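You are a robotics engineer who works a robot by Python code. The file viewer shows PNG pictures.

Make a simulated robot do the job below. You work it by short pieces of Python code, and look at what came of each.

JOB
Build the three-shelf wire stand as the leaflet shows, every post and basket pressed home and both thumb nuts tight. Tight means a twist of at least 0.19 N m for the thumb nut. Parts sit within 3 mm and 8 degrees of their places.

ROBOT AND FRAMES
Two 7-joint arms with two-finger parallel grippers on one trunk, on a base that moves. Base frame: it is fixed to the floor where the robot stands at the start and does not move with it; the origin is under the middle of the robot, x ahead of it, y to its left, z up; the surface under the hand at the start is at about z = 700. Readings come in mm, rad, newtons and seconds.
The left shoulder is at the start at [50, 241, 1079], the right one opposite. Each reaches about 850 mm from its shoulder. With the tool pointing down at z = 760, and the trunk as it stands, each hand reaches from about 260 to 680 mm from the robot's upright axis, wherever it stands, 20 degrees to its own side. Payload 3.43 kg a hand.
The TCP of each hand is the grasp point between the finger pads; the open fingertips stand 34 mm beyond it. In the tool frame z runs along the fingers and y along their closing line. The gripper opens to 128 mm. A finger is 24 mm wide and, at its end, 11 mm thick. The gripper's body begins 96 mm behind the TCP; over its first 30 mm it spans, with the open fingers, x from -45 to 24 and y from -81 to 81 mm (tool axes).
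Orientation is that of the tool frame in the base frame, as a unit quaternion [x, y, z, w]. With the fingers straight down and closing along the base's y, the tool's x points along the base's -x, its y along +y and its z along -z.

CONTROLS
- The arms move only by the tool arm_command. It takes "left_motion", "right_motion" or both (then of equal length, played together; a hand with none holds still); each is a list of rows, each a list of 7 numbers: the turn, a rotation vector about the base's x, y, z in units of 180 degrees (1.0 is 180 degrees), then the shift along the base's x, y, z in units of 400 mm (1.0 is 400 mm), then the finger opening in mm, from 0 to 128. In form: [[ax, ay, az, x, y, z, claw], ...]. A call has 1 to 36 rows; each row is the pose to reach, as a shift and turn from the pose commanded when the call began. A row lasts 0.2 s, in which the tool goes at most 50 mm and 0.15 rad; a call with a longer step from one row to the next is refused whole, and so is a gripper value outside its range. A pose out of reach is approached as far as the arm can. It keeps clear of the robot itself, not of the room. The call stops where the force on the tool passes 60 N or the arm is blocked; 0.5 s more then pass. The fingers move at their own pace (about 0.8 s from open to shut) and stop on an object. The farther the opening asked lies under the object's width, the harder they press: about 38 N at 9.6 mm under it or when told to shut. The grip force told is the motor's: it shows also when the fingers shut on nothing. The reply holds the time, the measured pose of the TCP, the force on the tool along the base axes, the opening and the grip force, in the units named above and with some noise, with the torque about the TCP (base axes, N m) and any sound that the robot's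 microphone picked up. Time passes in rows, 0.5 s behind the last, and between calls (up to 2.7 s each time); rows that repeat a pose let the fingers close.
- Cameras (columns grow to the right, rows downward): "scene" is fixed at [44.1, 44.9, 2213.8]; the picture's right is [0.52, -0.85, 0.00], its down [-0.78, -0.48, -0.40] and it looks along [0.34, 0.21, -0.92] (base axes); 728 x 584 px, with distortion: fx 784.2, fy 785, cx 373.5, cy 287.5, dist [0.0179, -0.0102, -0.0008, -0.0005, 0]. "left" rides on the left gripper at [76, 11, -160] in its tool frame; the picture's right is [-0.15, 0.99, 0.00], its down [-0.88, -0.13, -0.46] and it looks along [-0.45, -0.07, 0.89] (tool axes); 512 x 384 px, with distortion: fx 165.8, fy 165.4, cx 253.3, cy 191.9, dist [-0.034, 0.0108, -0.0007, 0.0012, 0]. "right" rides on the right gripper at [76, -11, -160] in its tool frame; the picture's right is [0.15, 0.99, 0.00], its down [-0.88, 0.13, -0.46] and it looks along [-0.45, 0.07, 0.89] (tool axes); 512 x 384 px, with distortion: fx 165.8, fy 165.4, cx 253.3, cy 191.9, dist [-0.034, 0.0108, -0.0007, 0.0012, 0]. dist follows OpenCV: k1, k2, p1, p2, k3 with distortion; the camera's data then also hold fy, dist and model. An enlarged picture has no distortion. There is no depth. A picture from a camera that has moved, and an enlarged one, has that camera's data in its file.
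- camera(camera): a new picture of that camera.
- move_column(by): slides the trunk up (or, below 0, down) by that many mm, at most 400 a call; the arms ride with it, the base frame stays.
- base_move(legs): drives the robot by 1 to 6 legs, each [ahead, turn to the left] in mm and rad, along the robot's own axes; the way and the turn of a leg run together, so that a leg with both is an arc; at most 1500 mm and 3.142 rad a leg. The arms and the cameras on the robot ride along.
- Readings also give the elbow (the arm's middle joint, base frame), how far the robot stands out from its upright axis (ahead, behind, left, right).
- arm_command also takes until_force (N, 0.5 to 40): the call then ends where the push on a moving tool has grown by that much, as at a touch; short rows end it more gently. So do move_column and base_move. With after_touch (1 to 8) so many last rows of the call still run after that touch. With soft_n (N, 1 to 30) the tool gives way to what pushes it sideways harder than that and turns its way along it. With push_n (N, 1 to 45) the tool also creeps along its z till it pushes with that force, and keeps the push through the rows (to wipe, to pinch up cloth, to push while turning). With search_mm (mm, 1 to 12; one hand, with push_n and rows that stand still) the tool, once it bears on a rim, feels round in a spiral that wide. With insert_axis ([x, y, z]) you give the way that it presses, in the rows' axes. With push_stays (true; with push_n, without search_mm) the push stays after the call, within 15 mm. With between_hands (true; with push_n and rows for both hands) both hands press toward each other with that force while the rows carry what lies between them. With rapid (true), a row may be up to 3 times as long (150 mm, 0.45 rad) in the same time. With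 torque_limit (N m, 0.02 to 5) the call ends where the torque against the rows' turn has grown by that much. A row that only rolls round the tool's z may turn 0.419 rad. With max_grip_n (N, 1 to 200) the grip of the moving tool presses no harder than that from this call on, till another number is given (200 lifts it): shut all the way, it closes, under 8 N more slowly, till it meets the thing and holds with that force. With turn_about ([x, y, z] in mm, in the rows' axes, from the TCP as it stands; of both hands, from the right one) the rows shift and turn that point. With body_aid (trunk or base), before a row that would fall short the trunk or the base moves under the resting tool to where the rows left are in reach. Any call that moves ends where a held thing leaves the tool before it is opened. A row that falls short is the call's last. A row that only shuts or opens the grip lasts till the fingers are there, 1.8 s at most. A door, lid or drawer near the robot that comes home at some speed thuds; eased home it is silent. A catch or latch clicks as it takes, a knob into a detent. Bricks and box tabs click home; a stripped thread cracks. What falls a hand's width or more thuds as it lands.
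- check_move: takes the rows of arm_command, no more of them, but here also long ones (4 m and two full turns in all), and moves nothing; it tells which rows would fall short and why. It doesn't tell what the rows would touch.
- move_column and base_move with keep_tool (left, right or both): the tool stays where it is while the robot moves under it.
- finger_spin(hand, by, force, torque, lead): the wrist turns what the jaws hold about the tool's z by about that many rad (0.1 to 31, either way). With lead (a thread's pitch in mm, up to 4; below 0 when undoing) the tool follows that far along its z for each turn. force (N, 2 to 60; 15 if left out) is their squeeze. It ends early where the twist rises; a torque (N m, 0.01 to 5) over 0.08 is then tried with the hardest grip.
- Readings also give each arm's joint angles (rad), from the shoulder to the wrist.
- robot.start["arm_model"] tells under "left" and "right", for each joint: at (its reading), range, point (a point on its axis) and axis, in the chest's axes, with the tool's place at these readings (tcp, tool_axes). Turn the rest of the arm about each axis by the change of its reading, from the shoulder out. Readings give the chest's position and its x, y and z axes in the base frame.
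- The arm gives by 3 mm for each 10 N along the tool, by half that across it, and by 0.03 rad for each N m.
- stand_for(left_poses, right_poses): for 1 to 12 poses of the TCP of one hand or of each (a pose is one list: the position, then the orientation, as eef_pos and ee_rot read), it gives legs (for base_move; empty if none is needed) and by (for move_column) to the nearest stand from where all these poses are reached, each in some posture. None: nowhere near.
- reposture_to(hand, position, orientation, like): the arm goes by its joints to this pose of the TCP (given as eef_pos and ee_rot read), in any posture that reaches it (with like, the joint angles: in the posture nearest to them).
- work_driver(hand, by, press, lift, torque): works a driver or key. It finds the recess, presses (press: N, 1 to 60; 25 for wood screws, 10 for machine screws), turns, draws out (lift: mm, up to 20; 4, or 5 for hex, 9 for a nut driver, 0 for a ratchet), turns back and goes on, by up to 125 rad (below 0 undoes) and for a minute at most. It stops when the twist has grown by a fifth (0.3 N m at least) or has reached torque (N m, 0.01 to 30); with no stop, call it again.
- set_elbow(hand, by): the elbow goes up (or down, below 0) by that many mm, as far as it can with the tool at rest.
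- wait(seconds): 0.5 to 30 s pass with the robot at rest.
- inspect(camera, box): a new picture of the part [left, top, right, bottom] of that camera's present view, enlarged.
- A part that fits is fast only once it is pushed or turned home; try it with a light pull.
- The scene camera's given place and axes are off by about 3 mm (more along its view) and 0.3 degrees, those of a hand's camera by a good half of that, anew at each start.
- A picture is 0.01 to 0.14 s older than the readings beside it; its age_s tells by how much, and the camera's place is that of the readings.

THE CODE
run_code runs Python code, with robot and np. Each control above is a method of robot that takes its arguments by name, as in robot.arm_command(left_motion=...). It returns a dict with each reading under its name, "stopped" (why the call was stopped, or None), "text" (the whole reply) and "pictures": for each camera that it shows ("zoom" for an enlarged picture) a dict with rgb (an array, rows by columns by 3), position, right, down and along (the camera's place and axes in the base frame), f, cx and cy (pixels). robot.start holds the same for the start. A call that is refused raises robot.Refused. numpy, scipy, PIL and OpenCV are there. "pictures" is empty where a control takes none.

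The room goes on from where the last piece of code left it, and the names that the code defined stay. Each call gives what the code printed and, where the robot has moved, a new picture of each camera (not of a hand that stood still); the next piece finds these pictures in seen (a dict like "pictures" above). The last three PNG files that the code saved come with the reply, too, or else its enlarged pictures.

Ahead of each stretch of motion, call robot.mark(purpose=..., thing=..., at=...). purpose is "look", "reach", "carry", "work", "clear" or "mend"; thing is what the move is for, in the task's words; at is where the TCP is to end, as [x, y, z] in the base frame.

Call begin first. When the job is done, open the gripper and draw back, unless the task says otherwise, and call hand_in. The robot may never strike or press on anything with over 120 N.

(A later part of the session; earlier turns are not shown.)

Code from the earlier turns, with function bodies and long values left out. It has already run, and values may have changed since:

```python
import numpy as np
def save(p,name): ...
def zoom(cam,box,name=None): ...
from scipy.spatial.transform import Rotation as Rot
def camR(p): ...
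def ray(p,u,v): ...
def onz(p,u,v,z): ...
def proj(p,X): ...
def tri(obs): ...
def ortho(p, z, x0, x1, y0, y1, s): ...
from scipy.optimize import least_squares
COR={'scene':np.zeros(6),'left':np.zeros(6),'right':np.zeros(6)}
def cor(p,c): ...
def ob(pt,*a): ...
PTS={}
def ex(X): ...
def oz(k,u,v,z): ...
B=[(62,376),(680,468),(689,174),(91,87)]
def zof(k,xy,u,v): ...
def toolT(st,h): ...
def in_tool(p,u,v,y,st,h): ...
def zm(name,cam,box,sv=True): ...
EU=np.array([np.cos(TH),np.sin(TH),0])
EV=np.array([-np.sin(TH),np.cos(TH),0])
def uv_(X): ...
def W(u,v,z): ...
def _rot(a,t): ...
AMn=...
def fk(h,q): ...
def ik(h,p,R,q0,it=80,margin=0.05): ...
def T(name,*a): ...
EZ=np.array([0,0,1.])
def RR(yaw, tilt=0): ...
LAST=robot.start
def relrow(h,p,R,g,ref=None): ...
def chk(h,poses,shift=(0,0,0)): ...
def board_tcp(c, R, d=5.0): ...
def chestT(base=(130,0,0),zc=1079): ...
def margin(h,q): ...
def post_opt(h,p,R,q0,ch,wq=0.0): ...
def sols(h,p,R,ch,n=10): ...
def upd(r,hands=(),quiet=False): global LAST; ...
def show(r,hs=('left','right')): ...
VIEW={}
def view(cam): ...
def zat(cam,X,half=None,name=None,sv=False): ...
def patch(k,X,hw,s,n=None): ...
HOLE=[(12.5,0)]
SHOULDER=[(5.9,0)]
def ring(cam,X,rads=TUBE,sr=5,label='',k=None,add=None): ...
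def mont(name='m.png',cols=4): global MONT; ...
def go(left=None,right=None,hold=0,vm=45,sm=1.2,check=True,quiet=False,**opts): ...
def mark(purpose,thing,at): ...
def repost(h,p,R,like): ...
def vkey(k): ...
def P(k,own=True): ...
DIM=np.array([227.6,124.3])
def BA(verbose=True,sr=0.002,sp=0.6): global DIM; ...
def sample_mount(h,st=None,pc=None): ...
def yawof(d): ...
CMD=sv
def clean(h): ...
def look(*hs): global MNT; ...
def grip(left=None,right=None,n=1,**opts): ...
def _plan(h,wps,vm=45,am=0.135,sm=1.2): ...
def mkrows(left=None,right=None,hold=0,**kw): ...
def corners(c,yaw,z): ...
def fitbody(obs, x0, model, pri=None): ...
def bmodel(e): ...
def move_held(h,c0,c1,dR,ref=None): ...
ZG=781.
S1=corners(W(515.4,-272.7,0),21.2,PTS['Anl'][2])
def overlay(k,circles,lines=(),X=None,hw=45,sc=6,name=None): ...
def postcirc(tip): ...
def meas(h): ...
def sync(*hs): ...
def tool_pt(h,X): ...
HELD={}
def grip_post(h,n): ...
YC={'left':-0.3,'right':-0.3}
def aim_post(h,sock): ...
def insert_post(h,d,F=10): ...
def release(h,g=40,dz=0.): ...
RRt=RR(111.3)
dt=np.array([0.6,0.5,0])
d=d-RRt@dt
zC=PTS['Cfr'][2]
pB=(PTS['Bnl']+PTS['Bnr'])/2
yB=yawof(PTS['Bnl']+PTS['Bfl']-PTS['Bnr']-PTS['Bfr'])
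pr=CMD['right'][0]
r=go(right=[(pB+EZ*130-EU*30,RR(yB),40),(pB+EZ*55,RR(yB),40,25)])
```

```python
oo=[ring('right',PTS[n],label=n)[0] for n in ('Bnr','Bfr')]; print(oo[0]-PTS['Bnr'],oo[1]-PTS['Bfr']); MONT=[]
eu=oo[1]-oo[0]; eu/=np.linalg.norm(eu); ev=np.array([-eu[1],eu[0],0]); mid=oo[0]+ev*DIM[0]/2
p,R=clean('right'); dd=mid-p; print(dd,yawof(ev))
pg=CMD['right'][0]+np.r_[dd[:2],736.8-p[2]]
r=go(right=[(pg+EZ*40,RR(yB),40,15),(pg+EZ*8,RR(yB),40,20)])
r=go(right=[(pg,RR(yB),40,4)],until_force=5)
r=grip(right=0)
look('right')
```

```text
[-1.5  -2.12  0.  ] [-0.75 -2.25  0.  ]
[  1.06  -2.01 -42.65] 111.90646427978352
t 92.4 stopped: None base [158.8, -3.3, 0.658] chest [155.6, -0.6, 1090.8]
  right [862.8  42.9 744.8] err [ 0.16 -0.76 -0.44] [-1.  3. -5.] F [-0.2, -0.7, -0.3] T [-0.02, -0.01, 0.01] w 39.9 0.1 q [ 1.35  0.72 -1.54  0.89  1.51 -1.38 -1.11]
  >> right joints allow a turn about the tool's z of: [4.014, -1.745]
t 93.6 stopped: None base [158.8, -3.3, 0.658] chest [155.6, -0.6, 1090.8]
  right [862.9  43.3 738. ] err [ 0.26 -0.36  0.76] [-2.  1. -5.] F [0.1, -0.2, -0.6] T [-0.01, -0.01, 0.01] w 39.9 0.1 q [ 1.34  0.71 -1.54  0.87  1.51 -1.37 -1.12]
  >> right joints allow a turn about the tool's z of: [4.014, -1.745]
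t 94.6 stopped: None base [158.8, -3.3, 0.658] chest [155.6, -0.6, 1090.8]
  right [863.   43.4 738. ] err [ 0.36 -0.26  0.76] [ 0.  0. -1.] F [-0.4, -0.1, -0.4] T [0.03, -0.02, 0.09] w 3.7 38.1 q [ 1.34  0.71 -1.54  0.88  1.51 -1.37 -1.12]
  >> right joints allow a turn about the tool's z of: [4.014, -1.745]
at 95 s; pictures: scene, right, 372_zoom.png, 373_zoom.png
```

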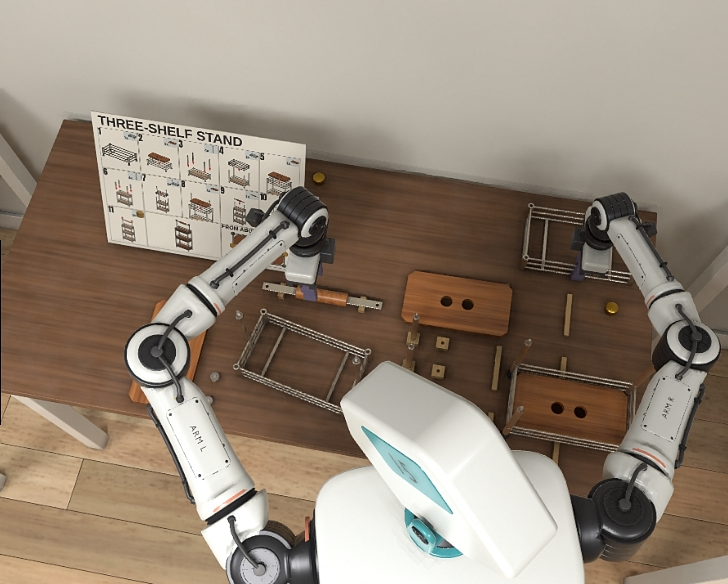

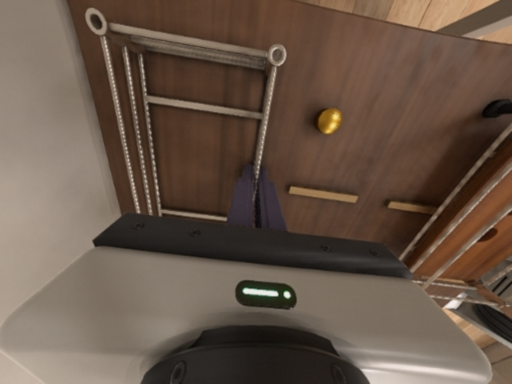

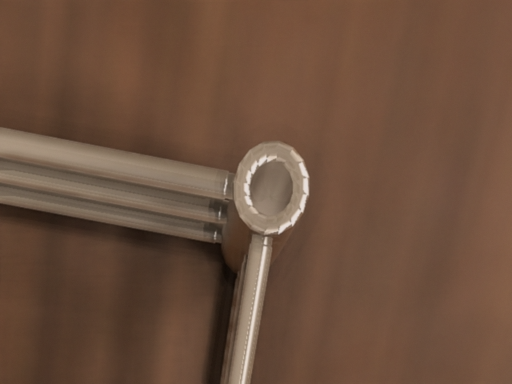

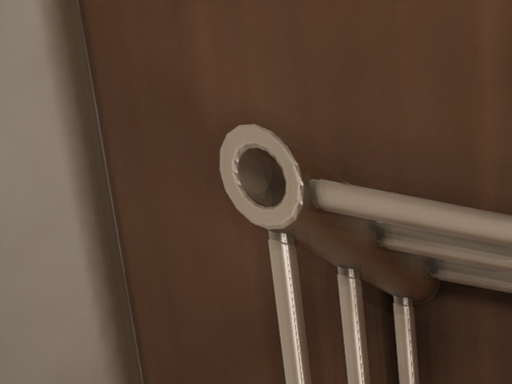

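```python
oo=[ring('right',PTS[n],label=n) for n in ('Bnr','Bfr')]; TB0=[tool_pt('right',o[0]) for o in oo]; print(TB0); MONT=[]
UV0=[proj(cor(VIEW['right'],COR['right']),o[0])[0] for o in oo]
Rg0=clean('right')[1]; print(Rot.from_matrix(Rg0@RR(yB).T).as_rotvec()*1000)
sync('right'); p0=CMD['right'][0].copy(); RB=RR(111.0)
mark('carry','middle basket',W(453.6,-273.4,925))
pm=np.array([610,-62,978.])
r=go(right=[(p0+EZ*40,RR(yB),0,22),(p0+EZ*170-EU*40,RR(yB),0),(np.array([720,-15,975.]),RB,0),(pm,RB,0,35)])
r=upd(robot.base_move(legs=[[0,-float(r['robot x, y, heading'][2])]],keep_tool='both'),('left','right'))
```

```text
[array([112.49,   1.01, -10.06]), array([ 112.37, -122.89,  -10.13])]
[-0.48  0.41 -0.62]
t 97.6 stopped: None base [158.8, -3.3, 0.658] chest [158.3, 0.2, 1092.2]
  right [611.2 -61.3 976.5] err [ 1.2  0.7 -1.5] [-4.  5. -1.] F [-0.6, 0.4, -5.3] T [-0.12, 0.27, 0.01] w 3.7 38.4 q [ 1.75  1.35 -1.32  2.21  1.88 -1.89 -0.36]
  >> right joints allow a turn about the tool's z of: [3.316, -2.618]
t 103.7 stopped: None base [156.9, 2.6, 0.0] chest [156.5, 0.4, 1085.5]
  left [490.5 444.5 929.2] err [0. 0. 0.] [0. 0. 0.] F [0.9, -0.2, 0.1] T [-0.01, -0.01, -0.02] w 40.0 0.0 q [ 2.05  1.6  -1.77  2.02  1.68 -1.83 -0.74]
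  right [610.3 -62.1 976.8] err [0. 0. 0.] [0. 0. 0.] F [-0.2, -0.1, -4.7] T [-0.11, 0.25, 0.04] w 3.7 38.2 q [ 1.77  0.36 -1.44  1.57  1.76 -1.78 -0.69]
at 104 s; pictures: scene, right, 381_zoom.png, 382_zoom.png
```

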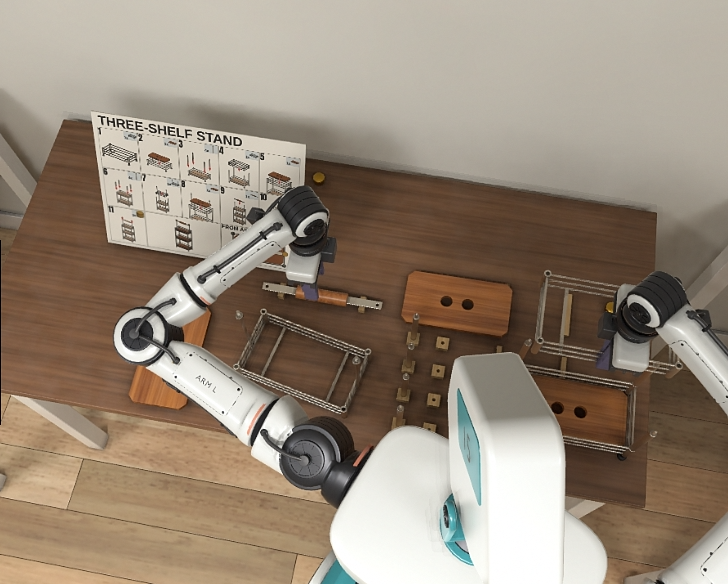

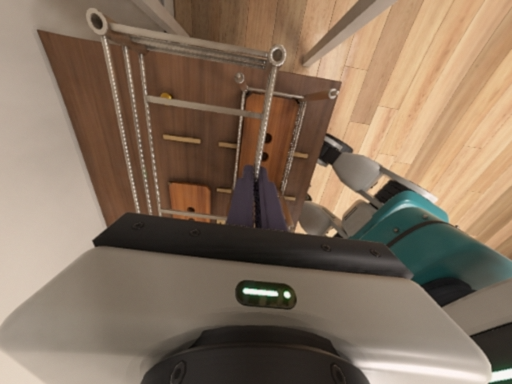

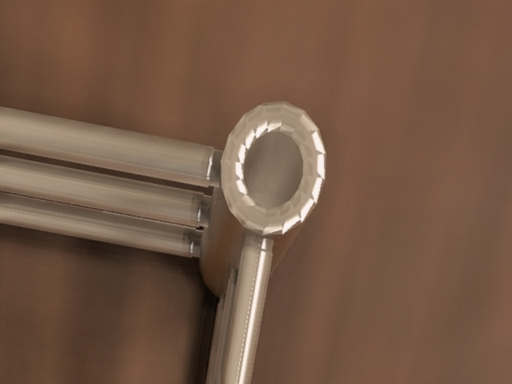

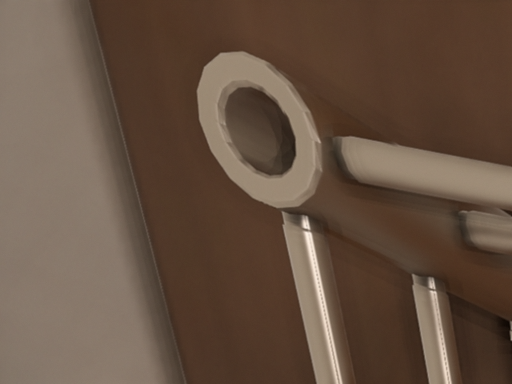

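```python
def basket_in_tool(h,T0,sgn):
    # T0: tube tops (near, far) in the tool frame as gripped; fit sag about x, turn about y
    p,R=clean(h); oo=[ring(h,p+R@t,label='top',sr=4) for t in T0]
    piv=np.array([0,T0[0][1],T0[0][2]+25])
    def M(x): return [piv+Rot.from_rotvec([x[0],x[1],0]).as_matrix()@(t-piv)+np.array([x[2],0,x[3]]) for t in T0]
    s=least_squares(lambda x:np.r_[np.ravel([proj(P(o[1],False),p+R@t)[0]-o[2:] for o,t in zip(oo,M(x))]),x[2]/0.15,x[3]/0.15],np.zeros(4),x_scale=[.01,.01,1,1])
    print('sag,turn (mrad)',s.x[:2]*1000,'res',s.fun.round(1))
    Rm=Rot.from_rotvec([s.x[0],s.x[1],0]).as_matrix(); n_,f_=M(s.x)
    ey=(f_-n_)/np.linalg.norm(f_-n_); ez=Rm@np.array([0,0,-1.]); ez-=ey*(ez@ey); ez/=np.linalg.norm(ez)
    Rb_=np.c_[ey,np.cross(ez,ey),ez]   # basket axes (u,v,up) in the tool frame
    c=(n_+f_)/2+sgn*Rb_[:,1]*DIM[0]/2  # middle of the top
    return c,Rb_
look('right','scene'); cB,RBt=basket_in_tool('right',TB0,+1); print(cB,RBt); MONT=[]
def tool_for(c_t,R_t,c_w,yaw):
    Rw=Rot.from_euler('z',yaw,degrees=True).as_matrix(); R=Rw@R_t.T; return np.array(c_w)-R@c_t,R
SCN=W(515.8,-273.8,0); SY=20.93; ZP1=884.2
ph,Rh=tool_for(cB,RBt,SCN+EZ*(ZP1+13.6+50+12),SY); print(ph)
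sync('right')
r=go(right=[(ph+EZ*16+EU*15,Rh,0,35),(ph,Rh,0,12)])
look('right','scene')
p,R=clean('right')
for n in ('nr','fr'):
    zat('right',corners(SCN,SY,ZP1+15)[n],name=n,sv=True)
zm('sc','scene',[520,320,700,464]);
```

```text
sag,turn (mrad) [  8.06 -11.65] res [-1.1  0.  -0.  -0.4 -0.5  0.1]
[ -0.69 -60.62 -10.58] [[-0.   -1.    0.01]
 [-1.    0.    0.01]
 [-0.01 -0.01 -1.  ]]
[523.58 -90.12 949.75]
t 105.2 stopped: None base [156.9, 2.6, 0.0] chest [156.5, 0.3, 1085.5]
  right [523.3 -90.1 948.7] err [-0.28  0.02 -1.05] [3. 1. 4.] F [-0.7, 0.2, -5.3] T [-0.07, 0.27, 0.01] w 3.7 37.9 q [ 1.73  0.52 -1.41  1.99  1.8  -1.74 -0.45]
  >> right joints allow a turn about the tool's z of: [4.189, -2.443]
at 105 s; pictures: scene, right, nr.png, fr.png, sc.png
```

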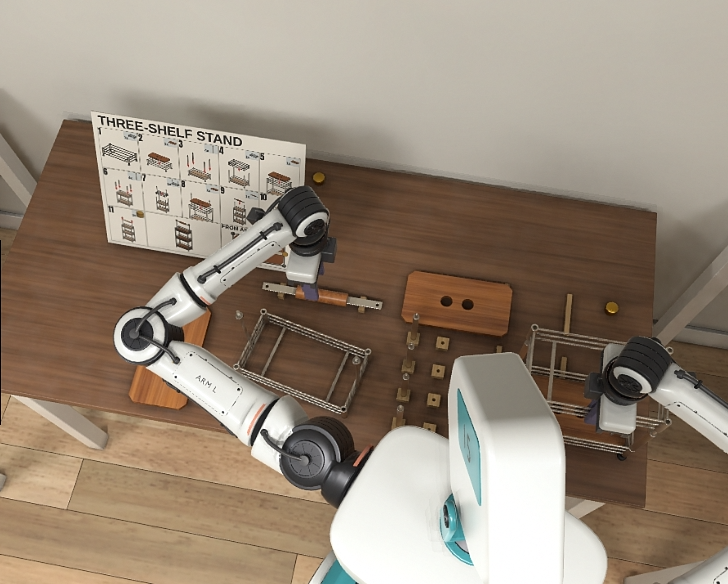

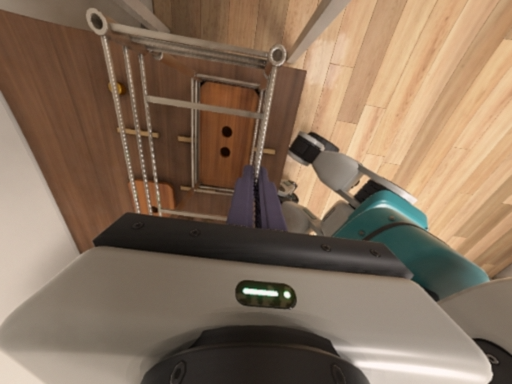

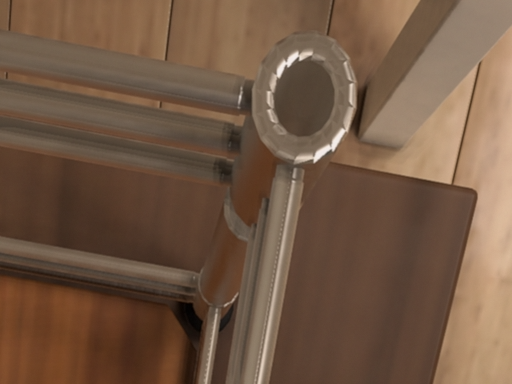

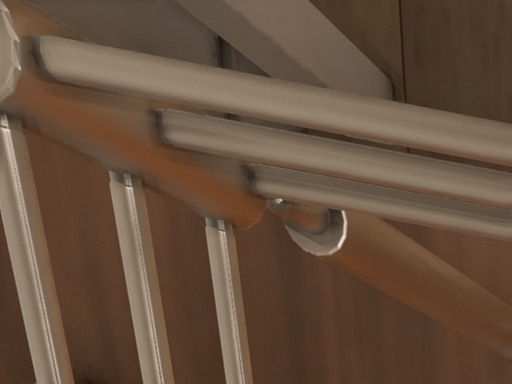

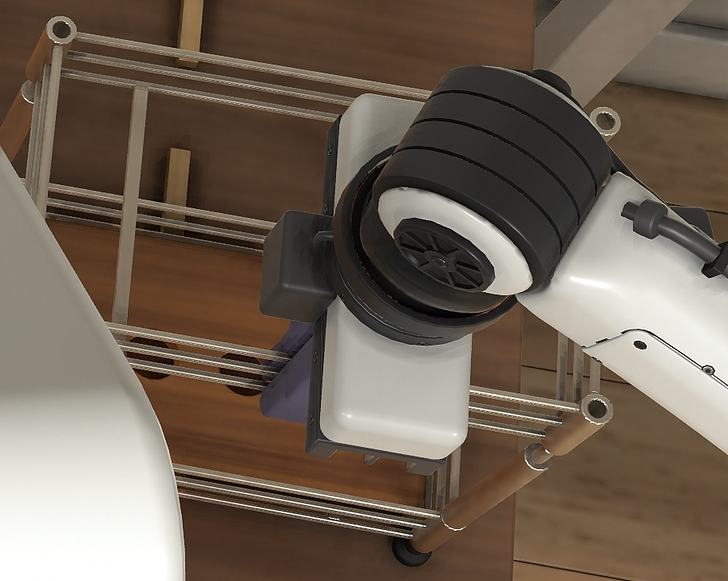

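```python
def rect_pts(c,R):
    return {n:c+R@np.array([su*DIM[1]/2,sv*DIM[0]/2,0]) for n,su,sv in (('nl',-1,1),('nr',-1,-1),('fr',1,-1),('fl',1,1))}
p,R=clean('right'); Bw=rect_pts(p+R@cB,R@RBt); Pw=corners(SCN,SY,ZP1); Sw=corners(SCN,SY,768.2)
ob_b=[];ob_s=[]
for c,n in (('scene','fl'),('scene','fr'),('scene','nr'),('right','nr'),('right','fr')):
    o=ring(c,Bw[n],label='B'+n,sr=4); ob_b.append((n,)+o[1:]); print('B',c,n,uv_(o[0]-Bw[n]))
for c,n,X,rd in (('scene','fl',Pw,SHOULDER),('scene','nr',Pw,SHOULDER),('right','fr',Pw,SHOULDER),('right','nr',Pw,SHOULDER),('right','nr',Sw,[(6.2,0)]),('right','fr',Sw,[(6.2,0)])):
    o=ring(c,X[n],rd,label='P'+n,sr=3); ob_s.append((X[n],)+o[1:]); print('P',c,n,uv_(o[0]-X[n]))
mont(cols=6); print({n:(uv_(Bw[n]-Pw[n]),Bw[n][2]) for n in Bw})
```

```text
B scene fl [1.29 0.57]
B scene fr [1.64 0.43]
B scene nr [2.06 0.13]
B right nr [-0.05 -0.12]
B right fr [-0.23  0.09]
P scene fl [-0.05 -0.12]
P scene nr [-0.03  0.28]
P right fr [-2.04 -0.41]
P right nr [-2.06 -0.13]
P right nr [-1.41 -0.52]
P right fr [-1.92 -0.46]
{'nl': (array([-1.61,  0.91]), np.float64(960.0155229680391)), 'nr': (array([-0.37,  0.9 ]), np.float64(958.9587424479181)), 'fr': (array([-0.37,  1.59]), np.float64(958.870421136295)), 'fl': (array([-1.61,  1.59]), np.float64(959.9272016564161))}
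at 105 s; pictures: m.png
```

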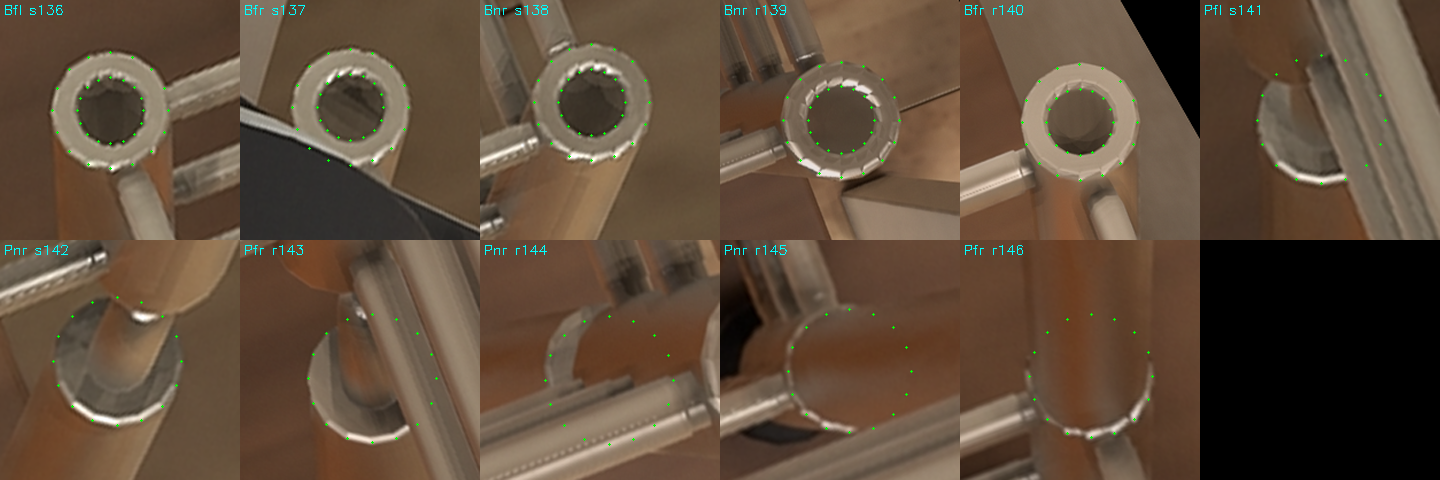

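```python
c0=p+R@cB; dR=Rot.from_rotvec(EZ*-0.008-EU*0.003).as_matrix()
def shift_cmd(h,c0,dc,dR,ref):
    # move the held thing's point c0 (seen in the camera's frame ref) by dc and turn it by dR
    off=ref[0]-c0; return CMD[h][0]+dc+dR@off-off,dR@CMD[h][1]
p1,R1=shift_cmd('right',c0,-0.6*EU-1.5*EV,dR,(p,R))
mark('work','middle basket',p1-EZ*25.3)
r=go(right=[(p1-EZ*7,R1,0,4),(p1-EZ*31,R1,0,4)],until_force=18)
look('right','scene'); print(clean('right')[0]-p)
zat('right',Pw['fr']+EZ*5,name='fr',sv=True); zat('scene',Pw['fl'],name='fl',sv=True); zat('scene',Pw['nr'],name='nr',sv=True)
```

```text
t 107.5 stopped: None base [156.9, 2.6, 0.0] chest [156.1, 0.2, 1086.0]
  right [523.4 -91.1 923.2] err [-0.    0.21  4.45] [14. -3.  9.] F [1.9, -0.5, 6.3] T [0.07, 0.17, 0.09] w 3.7 37.8 q [ 1.69  0.55 -1.45  2.02  1.74 -1.69 -0.45]
  >> right joints allow a turn about the tool's z of: [3.491, -2.443]
  >> heard: snap
[  1.05  -2.44 -27.14]
at 108 s; pictures: scene, right, fr.png, fl.png, nr.png
```

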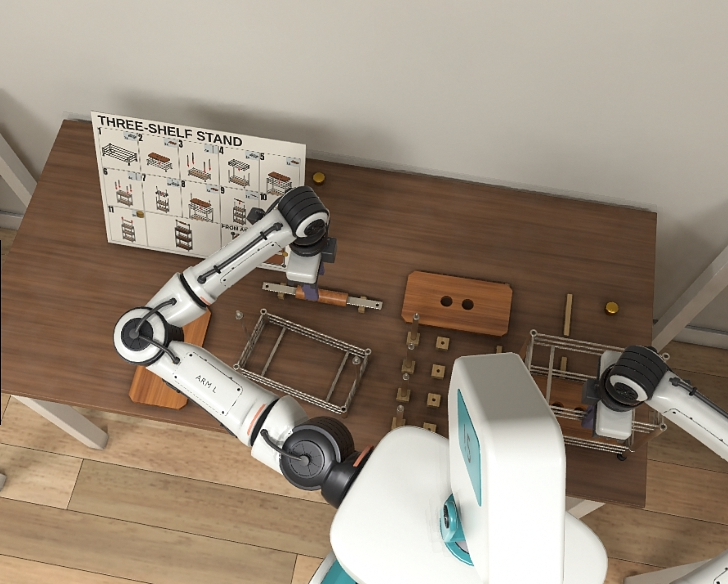

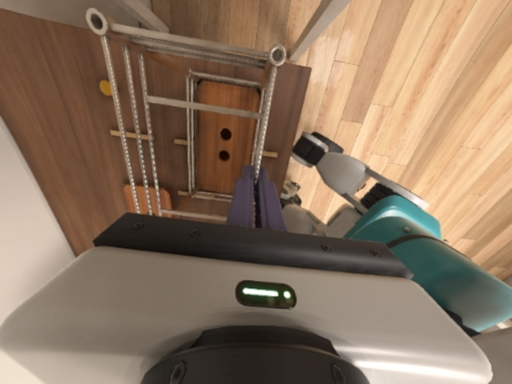

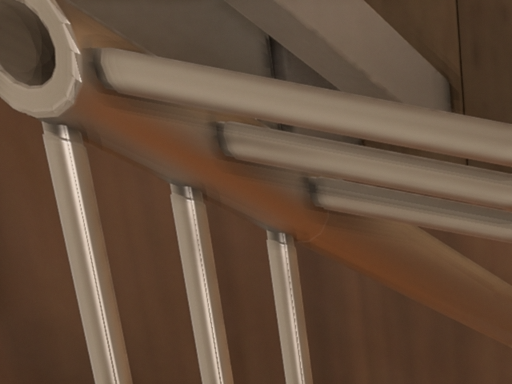

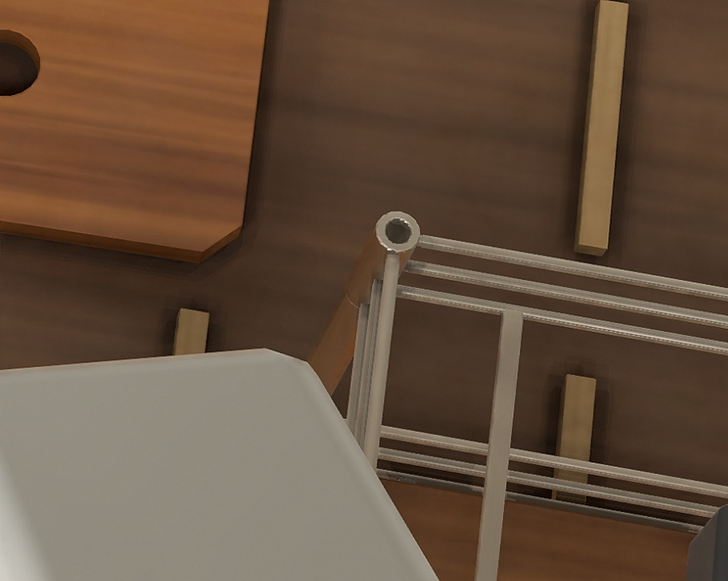

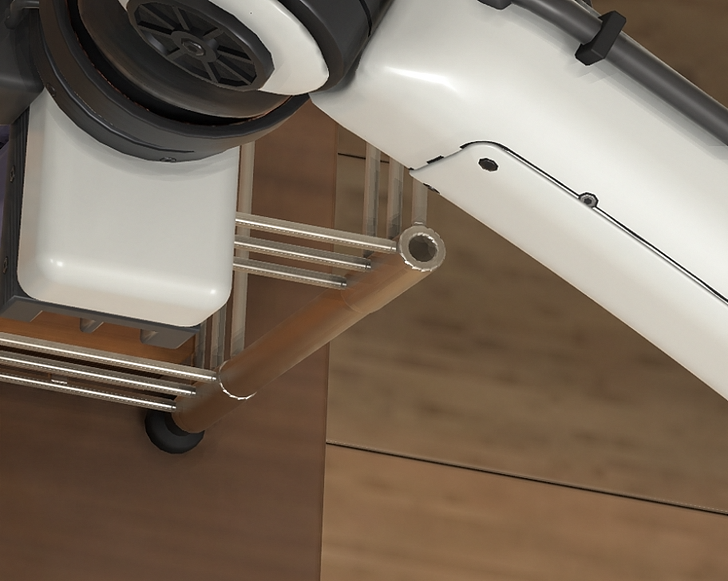

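```python
RW=W(540,-450,1060); mark('clear','middle basket',RW)
release('right',36,dz=3)
pr=CMD['right'][0]
r=go(right=[(pr+EZ*65,RB,36,25),(RW,RB,36)])
look('right','scene','left')
S2=corners(SCN,SY,934.2)
for n in S2:
    PTS['S2'+n]=S2[n].copy()
    for c in ('scene','right'):
        if (c,n) in (('scene','nl'),): continue
        o=ring(c,S2[n],label=n,sr=4); print(n,c,o and uv_(o[0]-S2[n]))
for n,X in (('B1n',np.array([254.2,657,709.])),('B1f',np.array([295.3,673.2,709.]))):
    PTS[n]=X
    for c in ('scene','left'):
        o=ring(c,X,HOLE,label=n); print(n,c,o and o[0])
mont(cols=6)
```

```text
t 110.6 stopped: None base [156.9, 2.6, 0.0] chest [157.1, -0.2, 1086.5]
  right [ 667.5 -224.4 1061.6] err [ 0.92 -1.29  1.6 ] [0. 0. 2.] F [0.4, 0.3, -0.2] T [-0.01, -0.02, 0.0] w 35.8 0.1 q [ 2.04  0.61 -1.64  1.31  1.9  -1.86 -1.2 ]
  >> right joints allow a turn about the tool's z of: [4.363, -1.745]
nl right [-4.78 -2.29]
nr scene [-0.35  0.14]
nr right [-0.09 -3.32]
fr scene [-0.51  0.07]
fr right [-5.09 -2.04]
fl scene [ 0.21 -0.49]
fl right [3.41 0.15]
B1n scene [258. 662. 709.]
B1n left None
B1f scene [290.3 668.2 709. ]
B1f left None
at 111 s; pictures: scene, right, m.png
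```

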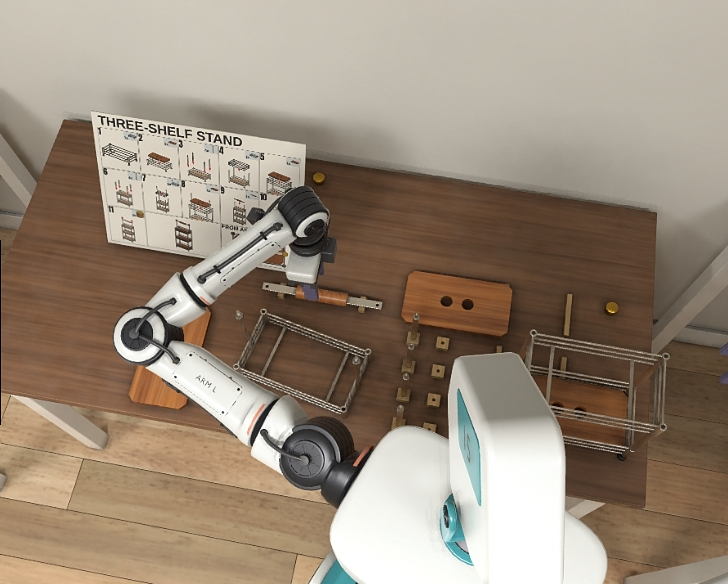

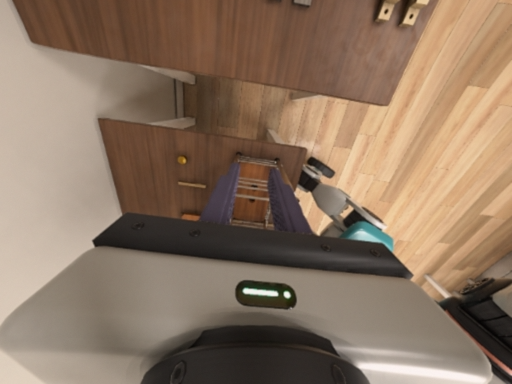

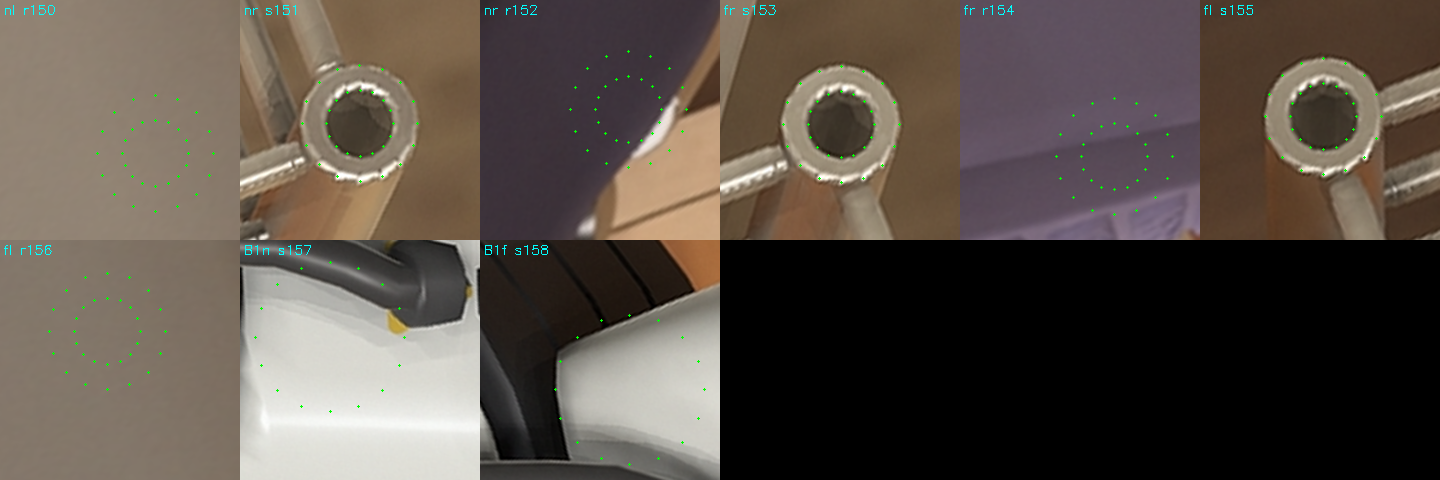

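```python
def curch():
    b=LAST['robot x, y, heading']; return chestT((b[0],b[1],np.degrees(b[2])),LAST['chest position'][2])
print(PTS['B1hn'],oz('lB1',279.5,236.5,PTS['B1hn'][2]))
c1=(PTS['B1hn']+oz('lB1',279.5,236.5,PTS['B1hn'][2]))/2
Rp=RR(-68.5,-30); pp1=board_tcp(c1,Rp,4.5); print(pp1,Rp[:,2])
Rq=RR(SY-180,-30); pq=board_tcp(SCN+EZ*900,Rq,4.5); Rq2=RR(SY,-30); pq2=board_tcp(SCN+EZ*900,Rq2,4.5)
look('left'); sync('left')
print(chk('left',[(pp1+EZ*200,Rp),(pp1+EZ*40,Rp),(pp1,Rp),(pp1+EZ*250,Rp),(np.array([520,300,1010]),RR(-110,-30)),(pq+EZ*80,Rq),(pq,Rq)]))
print(chk('left',[(pp1+EZ*200,Rp),(pp1+EZ*40,Rp),(pp1,Rp),(pp1+EZ*250,Rp),(np.array([520,300,1010]),RR(-30,-30)),(pq2+EZ*80,Rq2),(pq2,Rq2)]))
for zc in (1085,1180):
  ch=curch(); ch[0][2]=zc; print(zc)
  for nm,p_,R_ in (('pick',pp1,Rp),('place',pq,Rq),('place2',pq2,Rq2)):
    print(nm); sols('left',p_,R_,ch,8)
```

```text
[254.21 657.06 708.5 ] [295.1  673.17 708.5 ]
[278.03 656.55 739.44] [-0.18  0.47 -0.87]
left hand would fall short: row 6, 7 (row 6: joint 1, 2, 6 at its end (1 is at the shoulder); short by 263.0 mm and 0.611 rad; another posture of the arm reaches the last pose; with body_aid the robot looks for a place from which the rows are in reach)
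left hand would fall short: row 6, 7 (row 6: joint 1, 2, 6 at its end (1 is at the shoulder); short by 268.0 mm and 0.646 rad; another posture of the arm reaches the last pose; with body_aid the robot looks for a place from which the rows are in reach)
1085
pick
    [ 1.26  0.14  1.91  2.04  2.17  0.96 -0.38] m 0.47 el [495. 305. 985.]
    [ 0.16  0.12  1.26  2.04 -0.44 -1.74 -2.66] m 0.26 el [262. 299. 784.]
    [-0.9   0.69  0.91  2.04 -2.62  1.69  1.64] m 0.24 el [ 35. 454. 934.]
place
    [ 1.98 -0.15 -1.74  1.66 -1.63  1.6   2.14] m 0.25 el [ 487.  179. 1202.]
    [ 1.98 -0.15 -1.74  1.66  1.51 -1.6  -1.  ] m 0.25 el [ 487.  179. 1202.]
place2
    [ 1.84 -0.06 -1.9   0.94 -0.65  1.61 -1.86] m 0.35 el [ 506.  207. 1160.]
    [ 1.79 -0.04 -1.81  0.94  2.4  -1.64  1.32] m 0.36 el [ 509.  211. 1149.]
1180
pick
    [ 1.04  0.1   2.05  1.84  2.34  0.86 -0.26] m 0.51 el [ 466.  294. 1016.]
    [-0.64  0.48  0.74  1.84  0.22 -1.53 -1.65] m 0.47 el [ 59. 400. 955.]
    [ 0.45  1.76 -1.57  1.84  0.8  -0.85 -0.52] m 0.67 el [ 190.  552. 1214.]
place
    [ 1.68 -0.16 -1.8   1.66 -1.91  1.63  2.21] m 0.24 el [ 509.  175. 1208.]
    [ 1.68 -0.16 -1.8   1.66  1.23 -1.63 -0.93] m 0.24 el [ 509.  175. 1208.]
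place2
    [ 1.58 -0.04 -1.76  0.95 -0.94  1.55 -1.85] m 0.36 el [ 516.  213. 1179.]
    [ 1.58 -0.04 -1.76  0.95  2.2  -1.55  1.3 ] m 0.36 el [ 516.  213. 1179.]
at 111 s; pictures: scene
```

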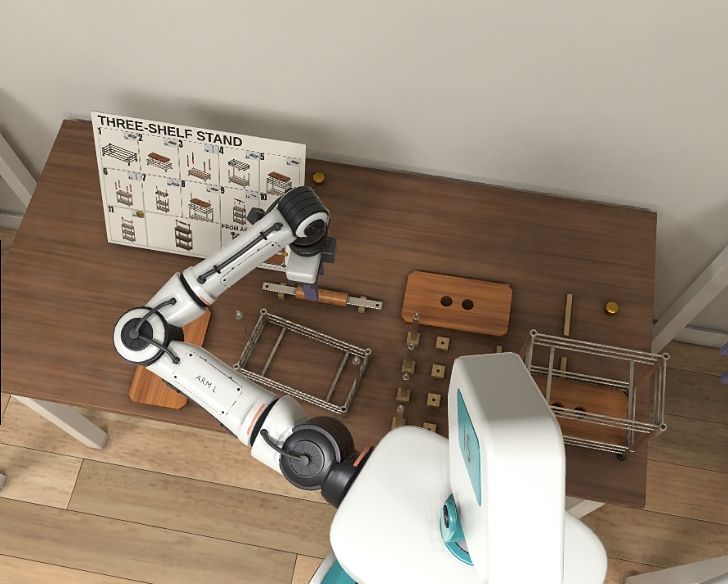

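```python
ch=curch(); ch[0][2]=1228
def sim_joint(h,q0,q1,ch,n=9):
    for s in np.linspace(0,1,n):
        pp,R_,pts,_=fk(h,np.array(q0)+(np.array(q1)-np.array(q0))*s); tip=ch[1]@(pp+34*R_[:,2])+ch[0]; print(uv_(tip).round(),tip[2].round(),R_[:,2],'wr',uv_(ch[1]@pts[5]+ch[0]).round(),'el',(ch[1]@pts[3]+ch[0]).round())
hov=pp1+EZ*110
for q0 in ([-0.3,0.9,-0.3,1.8,0.6,-1.3,-1.2],[0.3,1.2,-1.2,1.8,0.8,-1.0,-0.7]):
    qh,e,c,el=post_opt('left',hov,Rp,q0,ch,wq=0.5); print(qh,e,el)
    sim_joint('left',LAST['left_joint angles'],qh,ch)
    q=qh
    for p_,R_ in [(pp1,Rp),(pp1+EZ*200,Rp),(np.array([380,520,960]),RR(-85,-30)),(np.array([500,330,980]),RR(-110,-30)),(np.array([560,120,1000]),RR(-135,-30)),(pq+EZ*70,Rq),(pq,Rq)]:
        q,e,c,el=post_opt('left',p_,R_,q,ch,wq=0.3); print('   ',q,round(e,1),el.round())
```

```text
[-0.76  0.6   0.84  1.98  0.38 -1.66 -1.59] 0.00581505557395219 [  44.62  429.96 1039.53]
[618. 240.] 1036.0 [-0. -0. -1.] wr [619. 240.] el [ 218.  554. 1229.]
[662. 228.] 1037.0 [ 0.07  0.15 -0.99] wr [629. 197.] el [ 256.  550. 1237.]
[697. 192.] 1025.0 [ 0.16  0.2  -0.97] wr [636. 158.] el [ 292.  542. 1217.]
[719. 155.] 999.0 [ 0.24  0.17 -0.95] wr [641. 136.] el [ 314.  530. 1175.]
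[729. 138.] 961.0 [ 0.29  0.12 -0.95] wr [643. 138.] el [ 310.  516. 1119.]
[726. 162.] 913.0 [ 0.3   0.1  -0.95] wr [640. 167.] el [ 276.  498. 1064.]
[698. 240.] 857.0 [ 0.24  0.16 -0.96] wr [621. 224.] el [ 214.  478. 1024.]
[626. 368.] 812.0 [ 0.09  0.29 -0.95] wr [575. 303.] el [ 132.  456. 1014.]
[497. 528.] 820.0 [-0.18  0.47 -0.87] wr [498. 393.] el [  45.  430. 1040.]
    [-0.62  0.49  0.63  1.71  0.19 -1.4  -1.59] 0.0 [  65.  400. 1000.]
    [-0.9   0.72  1.07  2.11  0.6  -1.84 -1.57] 0.0 [  40.  461. 1082.]
    [-0.94  1.13  0.81  2.43  0.81 -1.92 -1.08] 0.1 [ 119.  530. 1147.]
    [-0.91  2.33  0.65  2.4   1.32 -1.45 -0.45] 0.0 [ 393.  460. 1351.]
    [-1.15  2.57  1.16  2.26  1.37 -1.48 -0.71] 64.4 [ 457.  397. 1330.]
    [-1.15  2.57  1.24  2.28  1.28 -1.16 -1.07] 178.9 [ 457.  397. 1332.]
    [-1.15  2.57  1.07  2.29  1.16 -1.03 -1.01] 198.4 [ 457.  398. 1329.]
[ 0.32  1.95 -1.39  1.98  0.92 -0.85 -0.59] 0.001395125570690963 [ 180.26  539.52 1319.27]
[618. 240.] 1036.0 [-0. -0. -1.] wr [619. 240.] el [ 218.  554. 1229.]
[621. 260.] 986.0 [-0.02  0.02 -1.  ] wr [624. 253.] el [ 205.  554. 1224.]
[616. 290.] 939.0 [-0.05  0.06 -1.  ] wr [621. 269.] el [ 191.  554. 1225.]
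[604. 326.] 898.0 [-0.07  0.13 -0.99] wr [610. 287.] el [ 178.  553. 1232.]
[587. 367.] 865.0 [-0.1   0.2  -0.98] wr [593. 308.] el [ 167.  551. 1244.]
[566. 411.] 842.0 [-0.13  0.27 -0.95] wr [572. 329.] el [ 161.  549. 1260.]
[543. 454.] 827.0 [-0.15  0.35 -0.92] wr [547. 351.] el [ 161.  547. 1279.]
[520. 494.] 821.0 [-0.17  0.41 -0.89] wr [522. 373.] el [ 167.  543. 1300.]
[497. 528.] 820.0 [-0.18  0.47 -0.87] wr [498. 393.] el [ 180.  540. 1319.]
    [ 0.27  1.62 -1.46  1.71  0.75 -0.81 -0.44] 0.0 [ 210.  554. 1223.]
    [ 0.68  2.17 -1.45  2.11  1.11 -1.04 -0.91] 0.0 [ 109.  511. 1353.]
    [ 0.71  1.9  -1.14  2.43  1.04 -1.49 -0.76] 0.0 [ 159.  543. 1296.]
    [ 1.95  0.98 -2.17  2.4   1.24 -1.68 -0.52] 0.0 [ 385.  492. 1287.]
    [ 1.99  0.25 -2.04  2.09  1.46 -1.51 -0.57] 0.0 [ 489.  303. 1343.]
    [ 1.75 -0.16 -1.79  1.67  1.3  -1.62 -0.94] 0.0 [ 506.  175. 1279.]
    [ 1.52 -0.16 -1.82  1.63  1.08 -1.64 -0.93] 0.0 [ 509.  175. 1208.]
at 111 s; pictures: none, as the robot has not moved
```

```python
def ik_el(h,p,R,q0,ch,elz):
    pc=ch[1].T@(np.array(p)-ch[0]); Rc=ch[1].T@R; rg=AMn[h]['rg']
    def res(q):
        pp,R_,pts,axs=fk(h,q); return np.r_[(pp-pc),Rot.from_matrix(R_@Rc.T).as_rotvec()*300,0.2*(pts[3][2]+ch[0][2]-elz)]
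    s=least_squares(res,np.clip(q0,rg[:,0]+1e-3,rg[:,1]-1e-3),bounds=(rg[:,0],rg[:,1]),max_nfev=200)
    return s.x,np.linalg.norm(s.fun[:6]),ch[1]@fk(h,s.x)[2][3]+ch[0]
hov=pp1+EZ*70
for ez in (1120,1160):
    qh,e,el=ik_el('left',hov,Rp,[-0.1,1.1,-0.3,1.8,0.6,-1.3,-1.2],ch,ez); print(qh,e,el)
    sim_joint('left',LAST['left_joint angles'],qh,ch)
    q=qh
    for p_,R_,z_ in [(pp1,Rp,ez-40),(pp1+EZ*200,Rp,ez),(np.array([380,520,960]),RR(-85,-30),ez),(np.array([500,330,980]),RR(-110,-30),ez),(np.array([560,120,1000]),RR(-135,-30),1200),(pq+EZ*70,Rq,1250),(pq,Rq,1200)]:
        q,e,el=ik_el('left',p_,R_,q,ch,z_); print('   ',q,round(e,1),el.round())
```

```text
[ 2.08  2.28 -2.47  1.9   0.56 -1.39 -1.21] 1.815913171835784e-13 [  46.45  486.89 1120.  ]
[618. 240.] 1036.0 [-0. -0. -1.] wr [619. 240.] el [ 218.  554. 1229.]
[629. 282.] 1004.0 [ 0.01  0.06 -1.  ] wr [620. 269.] el [ 195.  554. 1215.]
[631. 327.] 971.0 [ 0.01  0.12 -0.99] wr [616. 297.] el [ 172.  551. 1201.]
[625. 371.] 938.0 [-0.    0.19 -0.98] wr [607. 323.] el [ 149.  546. 1187.]
[611. 413.] 905.0 [-0.03  0.26 -0.97] wr [594. 346.] el [ 127.  539. 1173.]
[590. 451.] 872.0 [-0.07  0.32 -0.95] wr [576. 365.] el [ 106.  529. 1159.]
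[563. 484.] 841.0 [-0.11  0.37 -0.92] wr [553. 379.] el [  85.  517. 1146.]
[531. 510.] 810.0 [-0.15  0.42 -0.89] wr [527. 389.] el [  65.  503. 1133.]
[497. 528.] 780.0 [-0.18  0.47 -0.87] wr [498. 393.] el [  46.  487. 1120.]
    [ 2.42  2.54 -2.57  1.72  0.29 -1.36 -1.46] 4.2 [  55.  427. 1028.]
    [ 2.08  2.36 -2.04  2.11  0.7  -1.76 -1.45] 0.0 [  30.  475. 1120.]
    [ 2.34  2.08 -2.42  2.43  0.75 -1.99 -1.15] 0.0 [ 118.  521. 1120.]
    [ 1.26  1.07 -1.43  2.4   1.06 -2.01 -0.68] 3.6 [ 365.  507. 1180.]
    [ 1.48  0.37 -1.56  2.09  1.15 -2.   -0.71] 0.0 [ 502.  336. 1200.]
    [ 1.65 -0.14 -1.71  1.67  1.21 -1.72 -0.97] 0.0 [ 510.  180. 1250.]
    [ 1.49 -0.16 -1.8   1.63  1.05 -1.66 -0.95] 0.0 [ 509.  177. 1200.]
[ 1.91  2.15 -2.45  1.9   0.65 -1.3  -1.07] 4.840555570537514e-13 [  61.2   509.59 1160.  ]
[618. 240.] 1036.0 [-0. -0. -1.] wr [619. 240.] el [ 218.  554. 1229.]
[628. 276.] 1000.0 [ 0.    0.05 -1.  ] wr [622. 264.] el [ 199.  554. 1218.]
[630. 316.] 964.0 [-0.01  0.11 -0.99] wr [620. 287.] el [ 180.  553. 1207.]
[624. 357.] 929.0 [-0.02  0.18 -0.98] wr [613. 310.] el [ 160.  549. 1197.]
[611. 398.] 895.0 [-0.05  0.24 -0.97] wr [600. 332.] el [ 140.  545. 1188.]
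[591. 436.] 863.0 [-0.08  0.31 -0.95] wr [582. 351.] el [ 120.  538. 1180.]
[565. 472.] 833.0 [-0.12  0.37 -0.92] wr [559. 368.] el [ 100.  530. 1172.]
[533. 503.] 805.0 [-0.15  0.42 -0.89] wr [531. 382.] el [  81.  521. 1166.]
[497. 528.] 780.0 [-0.18  0.47 -0.87] wr [498. 393.] el [  61.  510. 1160.]
    [ 1.45  1.65 -2.57  1.71  0.74 -0.86 -0.52] 0.8 [ 190.  554. 1213.]
    [ 1.89  2.3  -1.99  2.11  0.79 -1.66 -1.34] 0.0 [  27.  488. 1160.]
    [ 2.12  1.98 -2.27  2.43  0.84 -1.89 -1.05] 0.0 [ 120.  534. 1160.]
    [ 1.28  1.07 -1.45  2.4   1.07 -2.01 -0.67] 1.4 [ 367.  506. 1183.]
    [ 1.48  0.37 -1.56  2.09  1.15 -2.   -0.71] 0.0 [ 502.  336. 1200.]
    [ 1.65 -0.14 -1.71  1.67  1.21 -1.72 -0.97] 0.0 [ 510.  180. 1250.]
    [ 1.49 -0.16 -1.8   1.63  1.05 -1.66 -0.95] 0.0 [ 509.  177. 1200.]
at 111 s; pictures: none, as the robot has not moved
```

```python
mark('reach','second board',pp1)
r=upd(robot.move_column(by=115),('left','right'),quiet=True)
r=upd(robot.base_move(legs=[[0,float(np.radians(30))]]),('left','right'))
gp=np.r_[PTS['L1s'][:2],ZG]
print(chk('left',[(pp1+EZ*220-EV*30,Rp),(pp1+EZ*40,Rp),(pp1,Rp),(pp1+EZ*250,Rp)]))
print(chk('right',[(gp+EZ*260-EV*60+EU*40,RRt),(gp+EZ*110,RRt),(gp,RRt),(gp+EZ*270,RRt)]))
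```

```text
t 114.4 stopped: None base [153.4, 1.4, 0.511] chest [158.0, -0.2, 1202.0]
  left [ 226.6  551.1 1045.1] err [0. 0. 0.] [0. 0. 0.] F [0.8, 0.1, 0.1] T [-0.01, 0.0, 0.0] w 40.0 0.0 q [ 2.09  1.6  -1.81  2.02  1.68 -1.83 -0.74]
  right [ 712.6   56.3 1176.5] err [0. 0. 0.] [0. 0. 0.] F [0.2, -0.3, -0.3] T [0.02, 0.03, -0.01] w 35.8 0.1 q [ 2.04  0.61 -1.65  1.32  1.9  -1.86 -1.2 ]
every row is in reach
every row is in reach
at 114 s; pictures: scene, right, left
```

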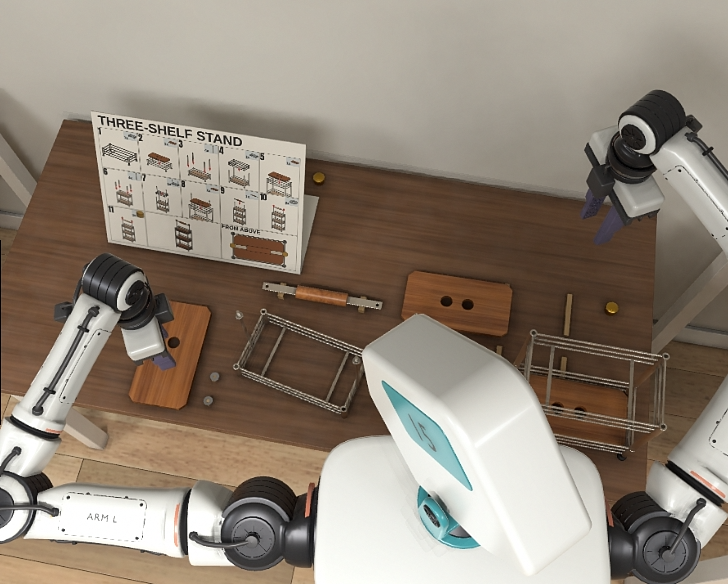

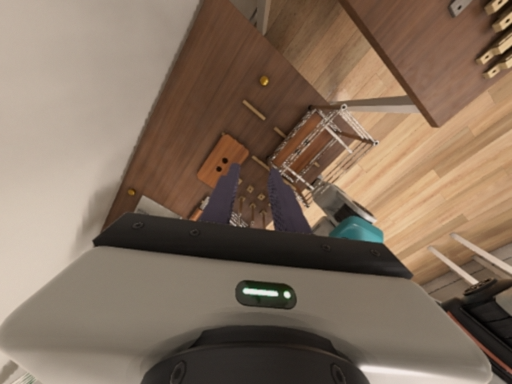

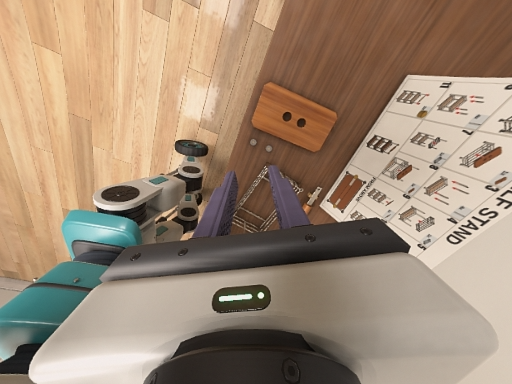

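```python
look('left','right'); sync('left','right')
L=[(pp1+EZ*190-EV*15,RR(-62,-24),33),(pp1+EZ*90,Rp,33),(pp1+EZ*25,Rp,33,25)]
Rr=[(gp+EZ*260-EV*50+EU*70,RR(118),36),(gp+EZ*170,RRt,36),(gp+EZ*104,RRt,36,25)]
r=go(left=L,right=Rr); print(r['left_elbow'],r['right_elbow'])
look('left','right','scene')
oo=[ring('left',PTS[n],HOLE,label=n) for n in ('B1n','B1f')]; print([o[0] for o in oo])
o=ring('right',PTS['L1s'],SHOULDER,label='L1'); print(o[0]-PTS['L1s']); mont()
zm('a','scene',[130,260,300,420]);
```

```text
t 117.7 stopped: None base [153.4, 1.4, 0.512] chest [157.2, -0.0, 1200.5]
  left [277.8 656.1 763.4] err [-0.23 -0.45 -1.04] [-3. -4.  7.] F [0.6, -0.5, 0.4] T [-0.01, 0.0, 0.02] w 32.7 0.0 q [ 1.42  1.07 -2.15  1.59  0.95 -1.16 -0.84]
  right [388.4 200.5 884.3] err [-0.65  0.89 -0.7 ] [-3.  2.  1.] F [-0.3, 0.0, 0.3] T [-0.01, 0.01, -0.01] w 35.8 0.1 q [ 1.72 -0.04 -1.95  1.85  1.62 -1.16  0.42]
  >> left joints allow a turn about the tool's z of: [2.269, -4.014]
  >> right joints allow a turn about the tool's z of: [2.618, -3.316]
[92.7, 541.6, 1166.9] [573.2, -9.1, 1240.9]
[array([255.4, 657.6, 709. ]), array([296.9, 673.6, 709. ])]
[ 0.   -1.38  0.  ]
at 118 s; pictures: scene, right, left, m.png, a.png
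```

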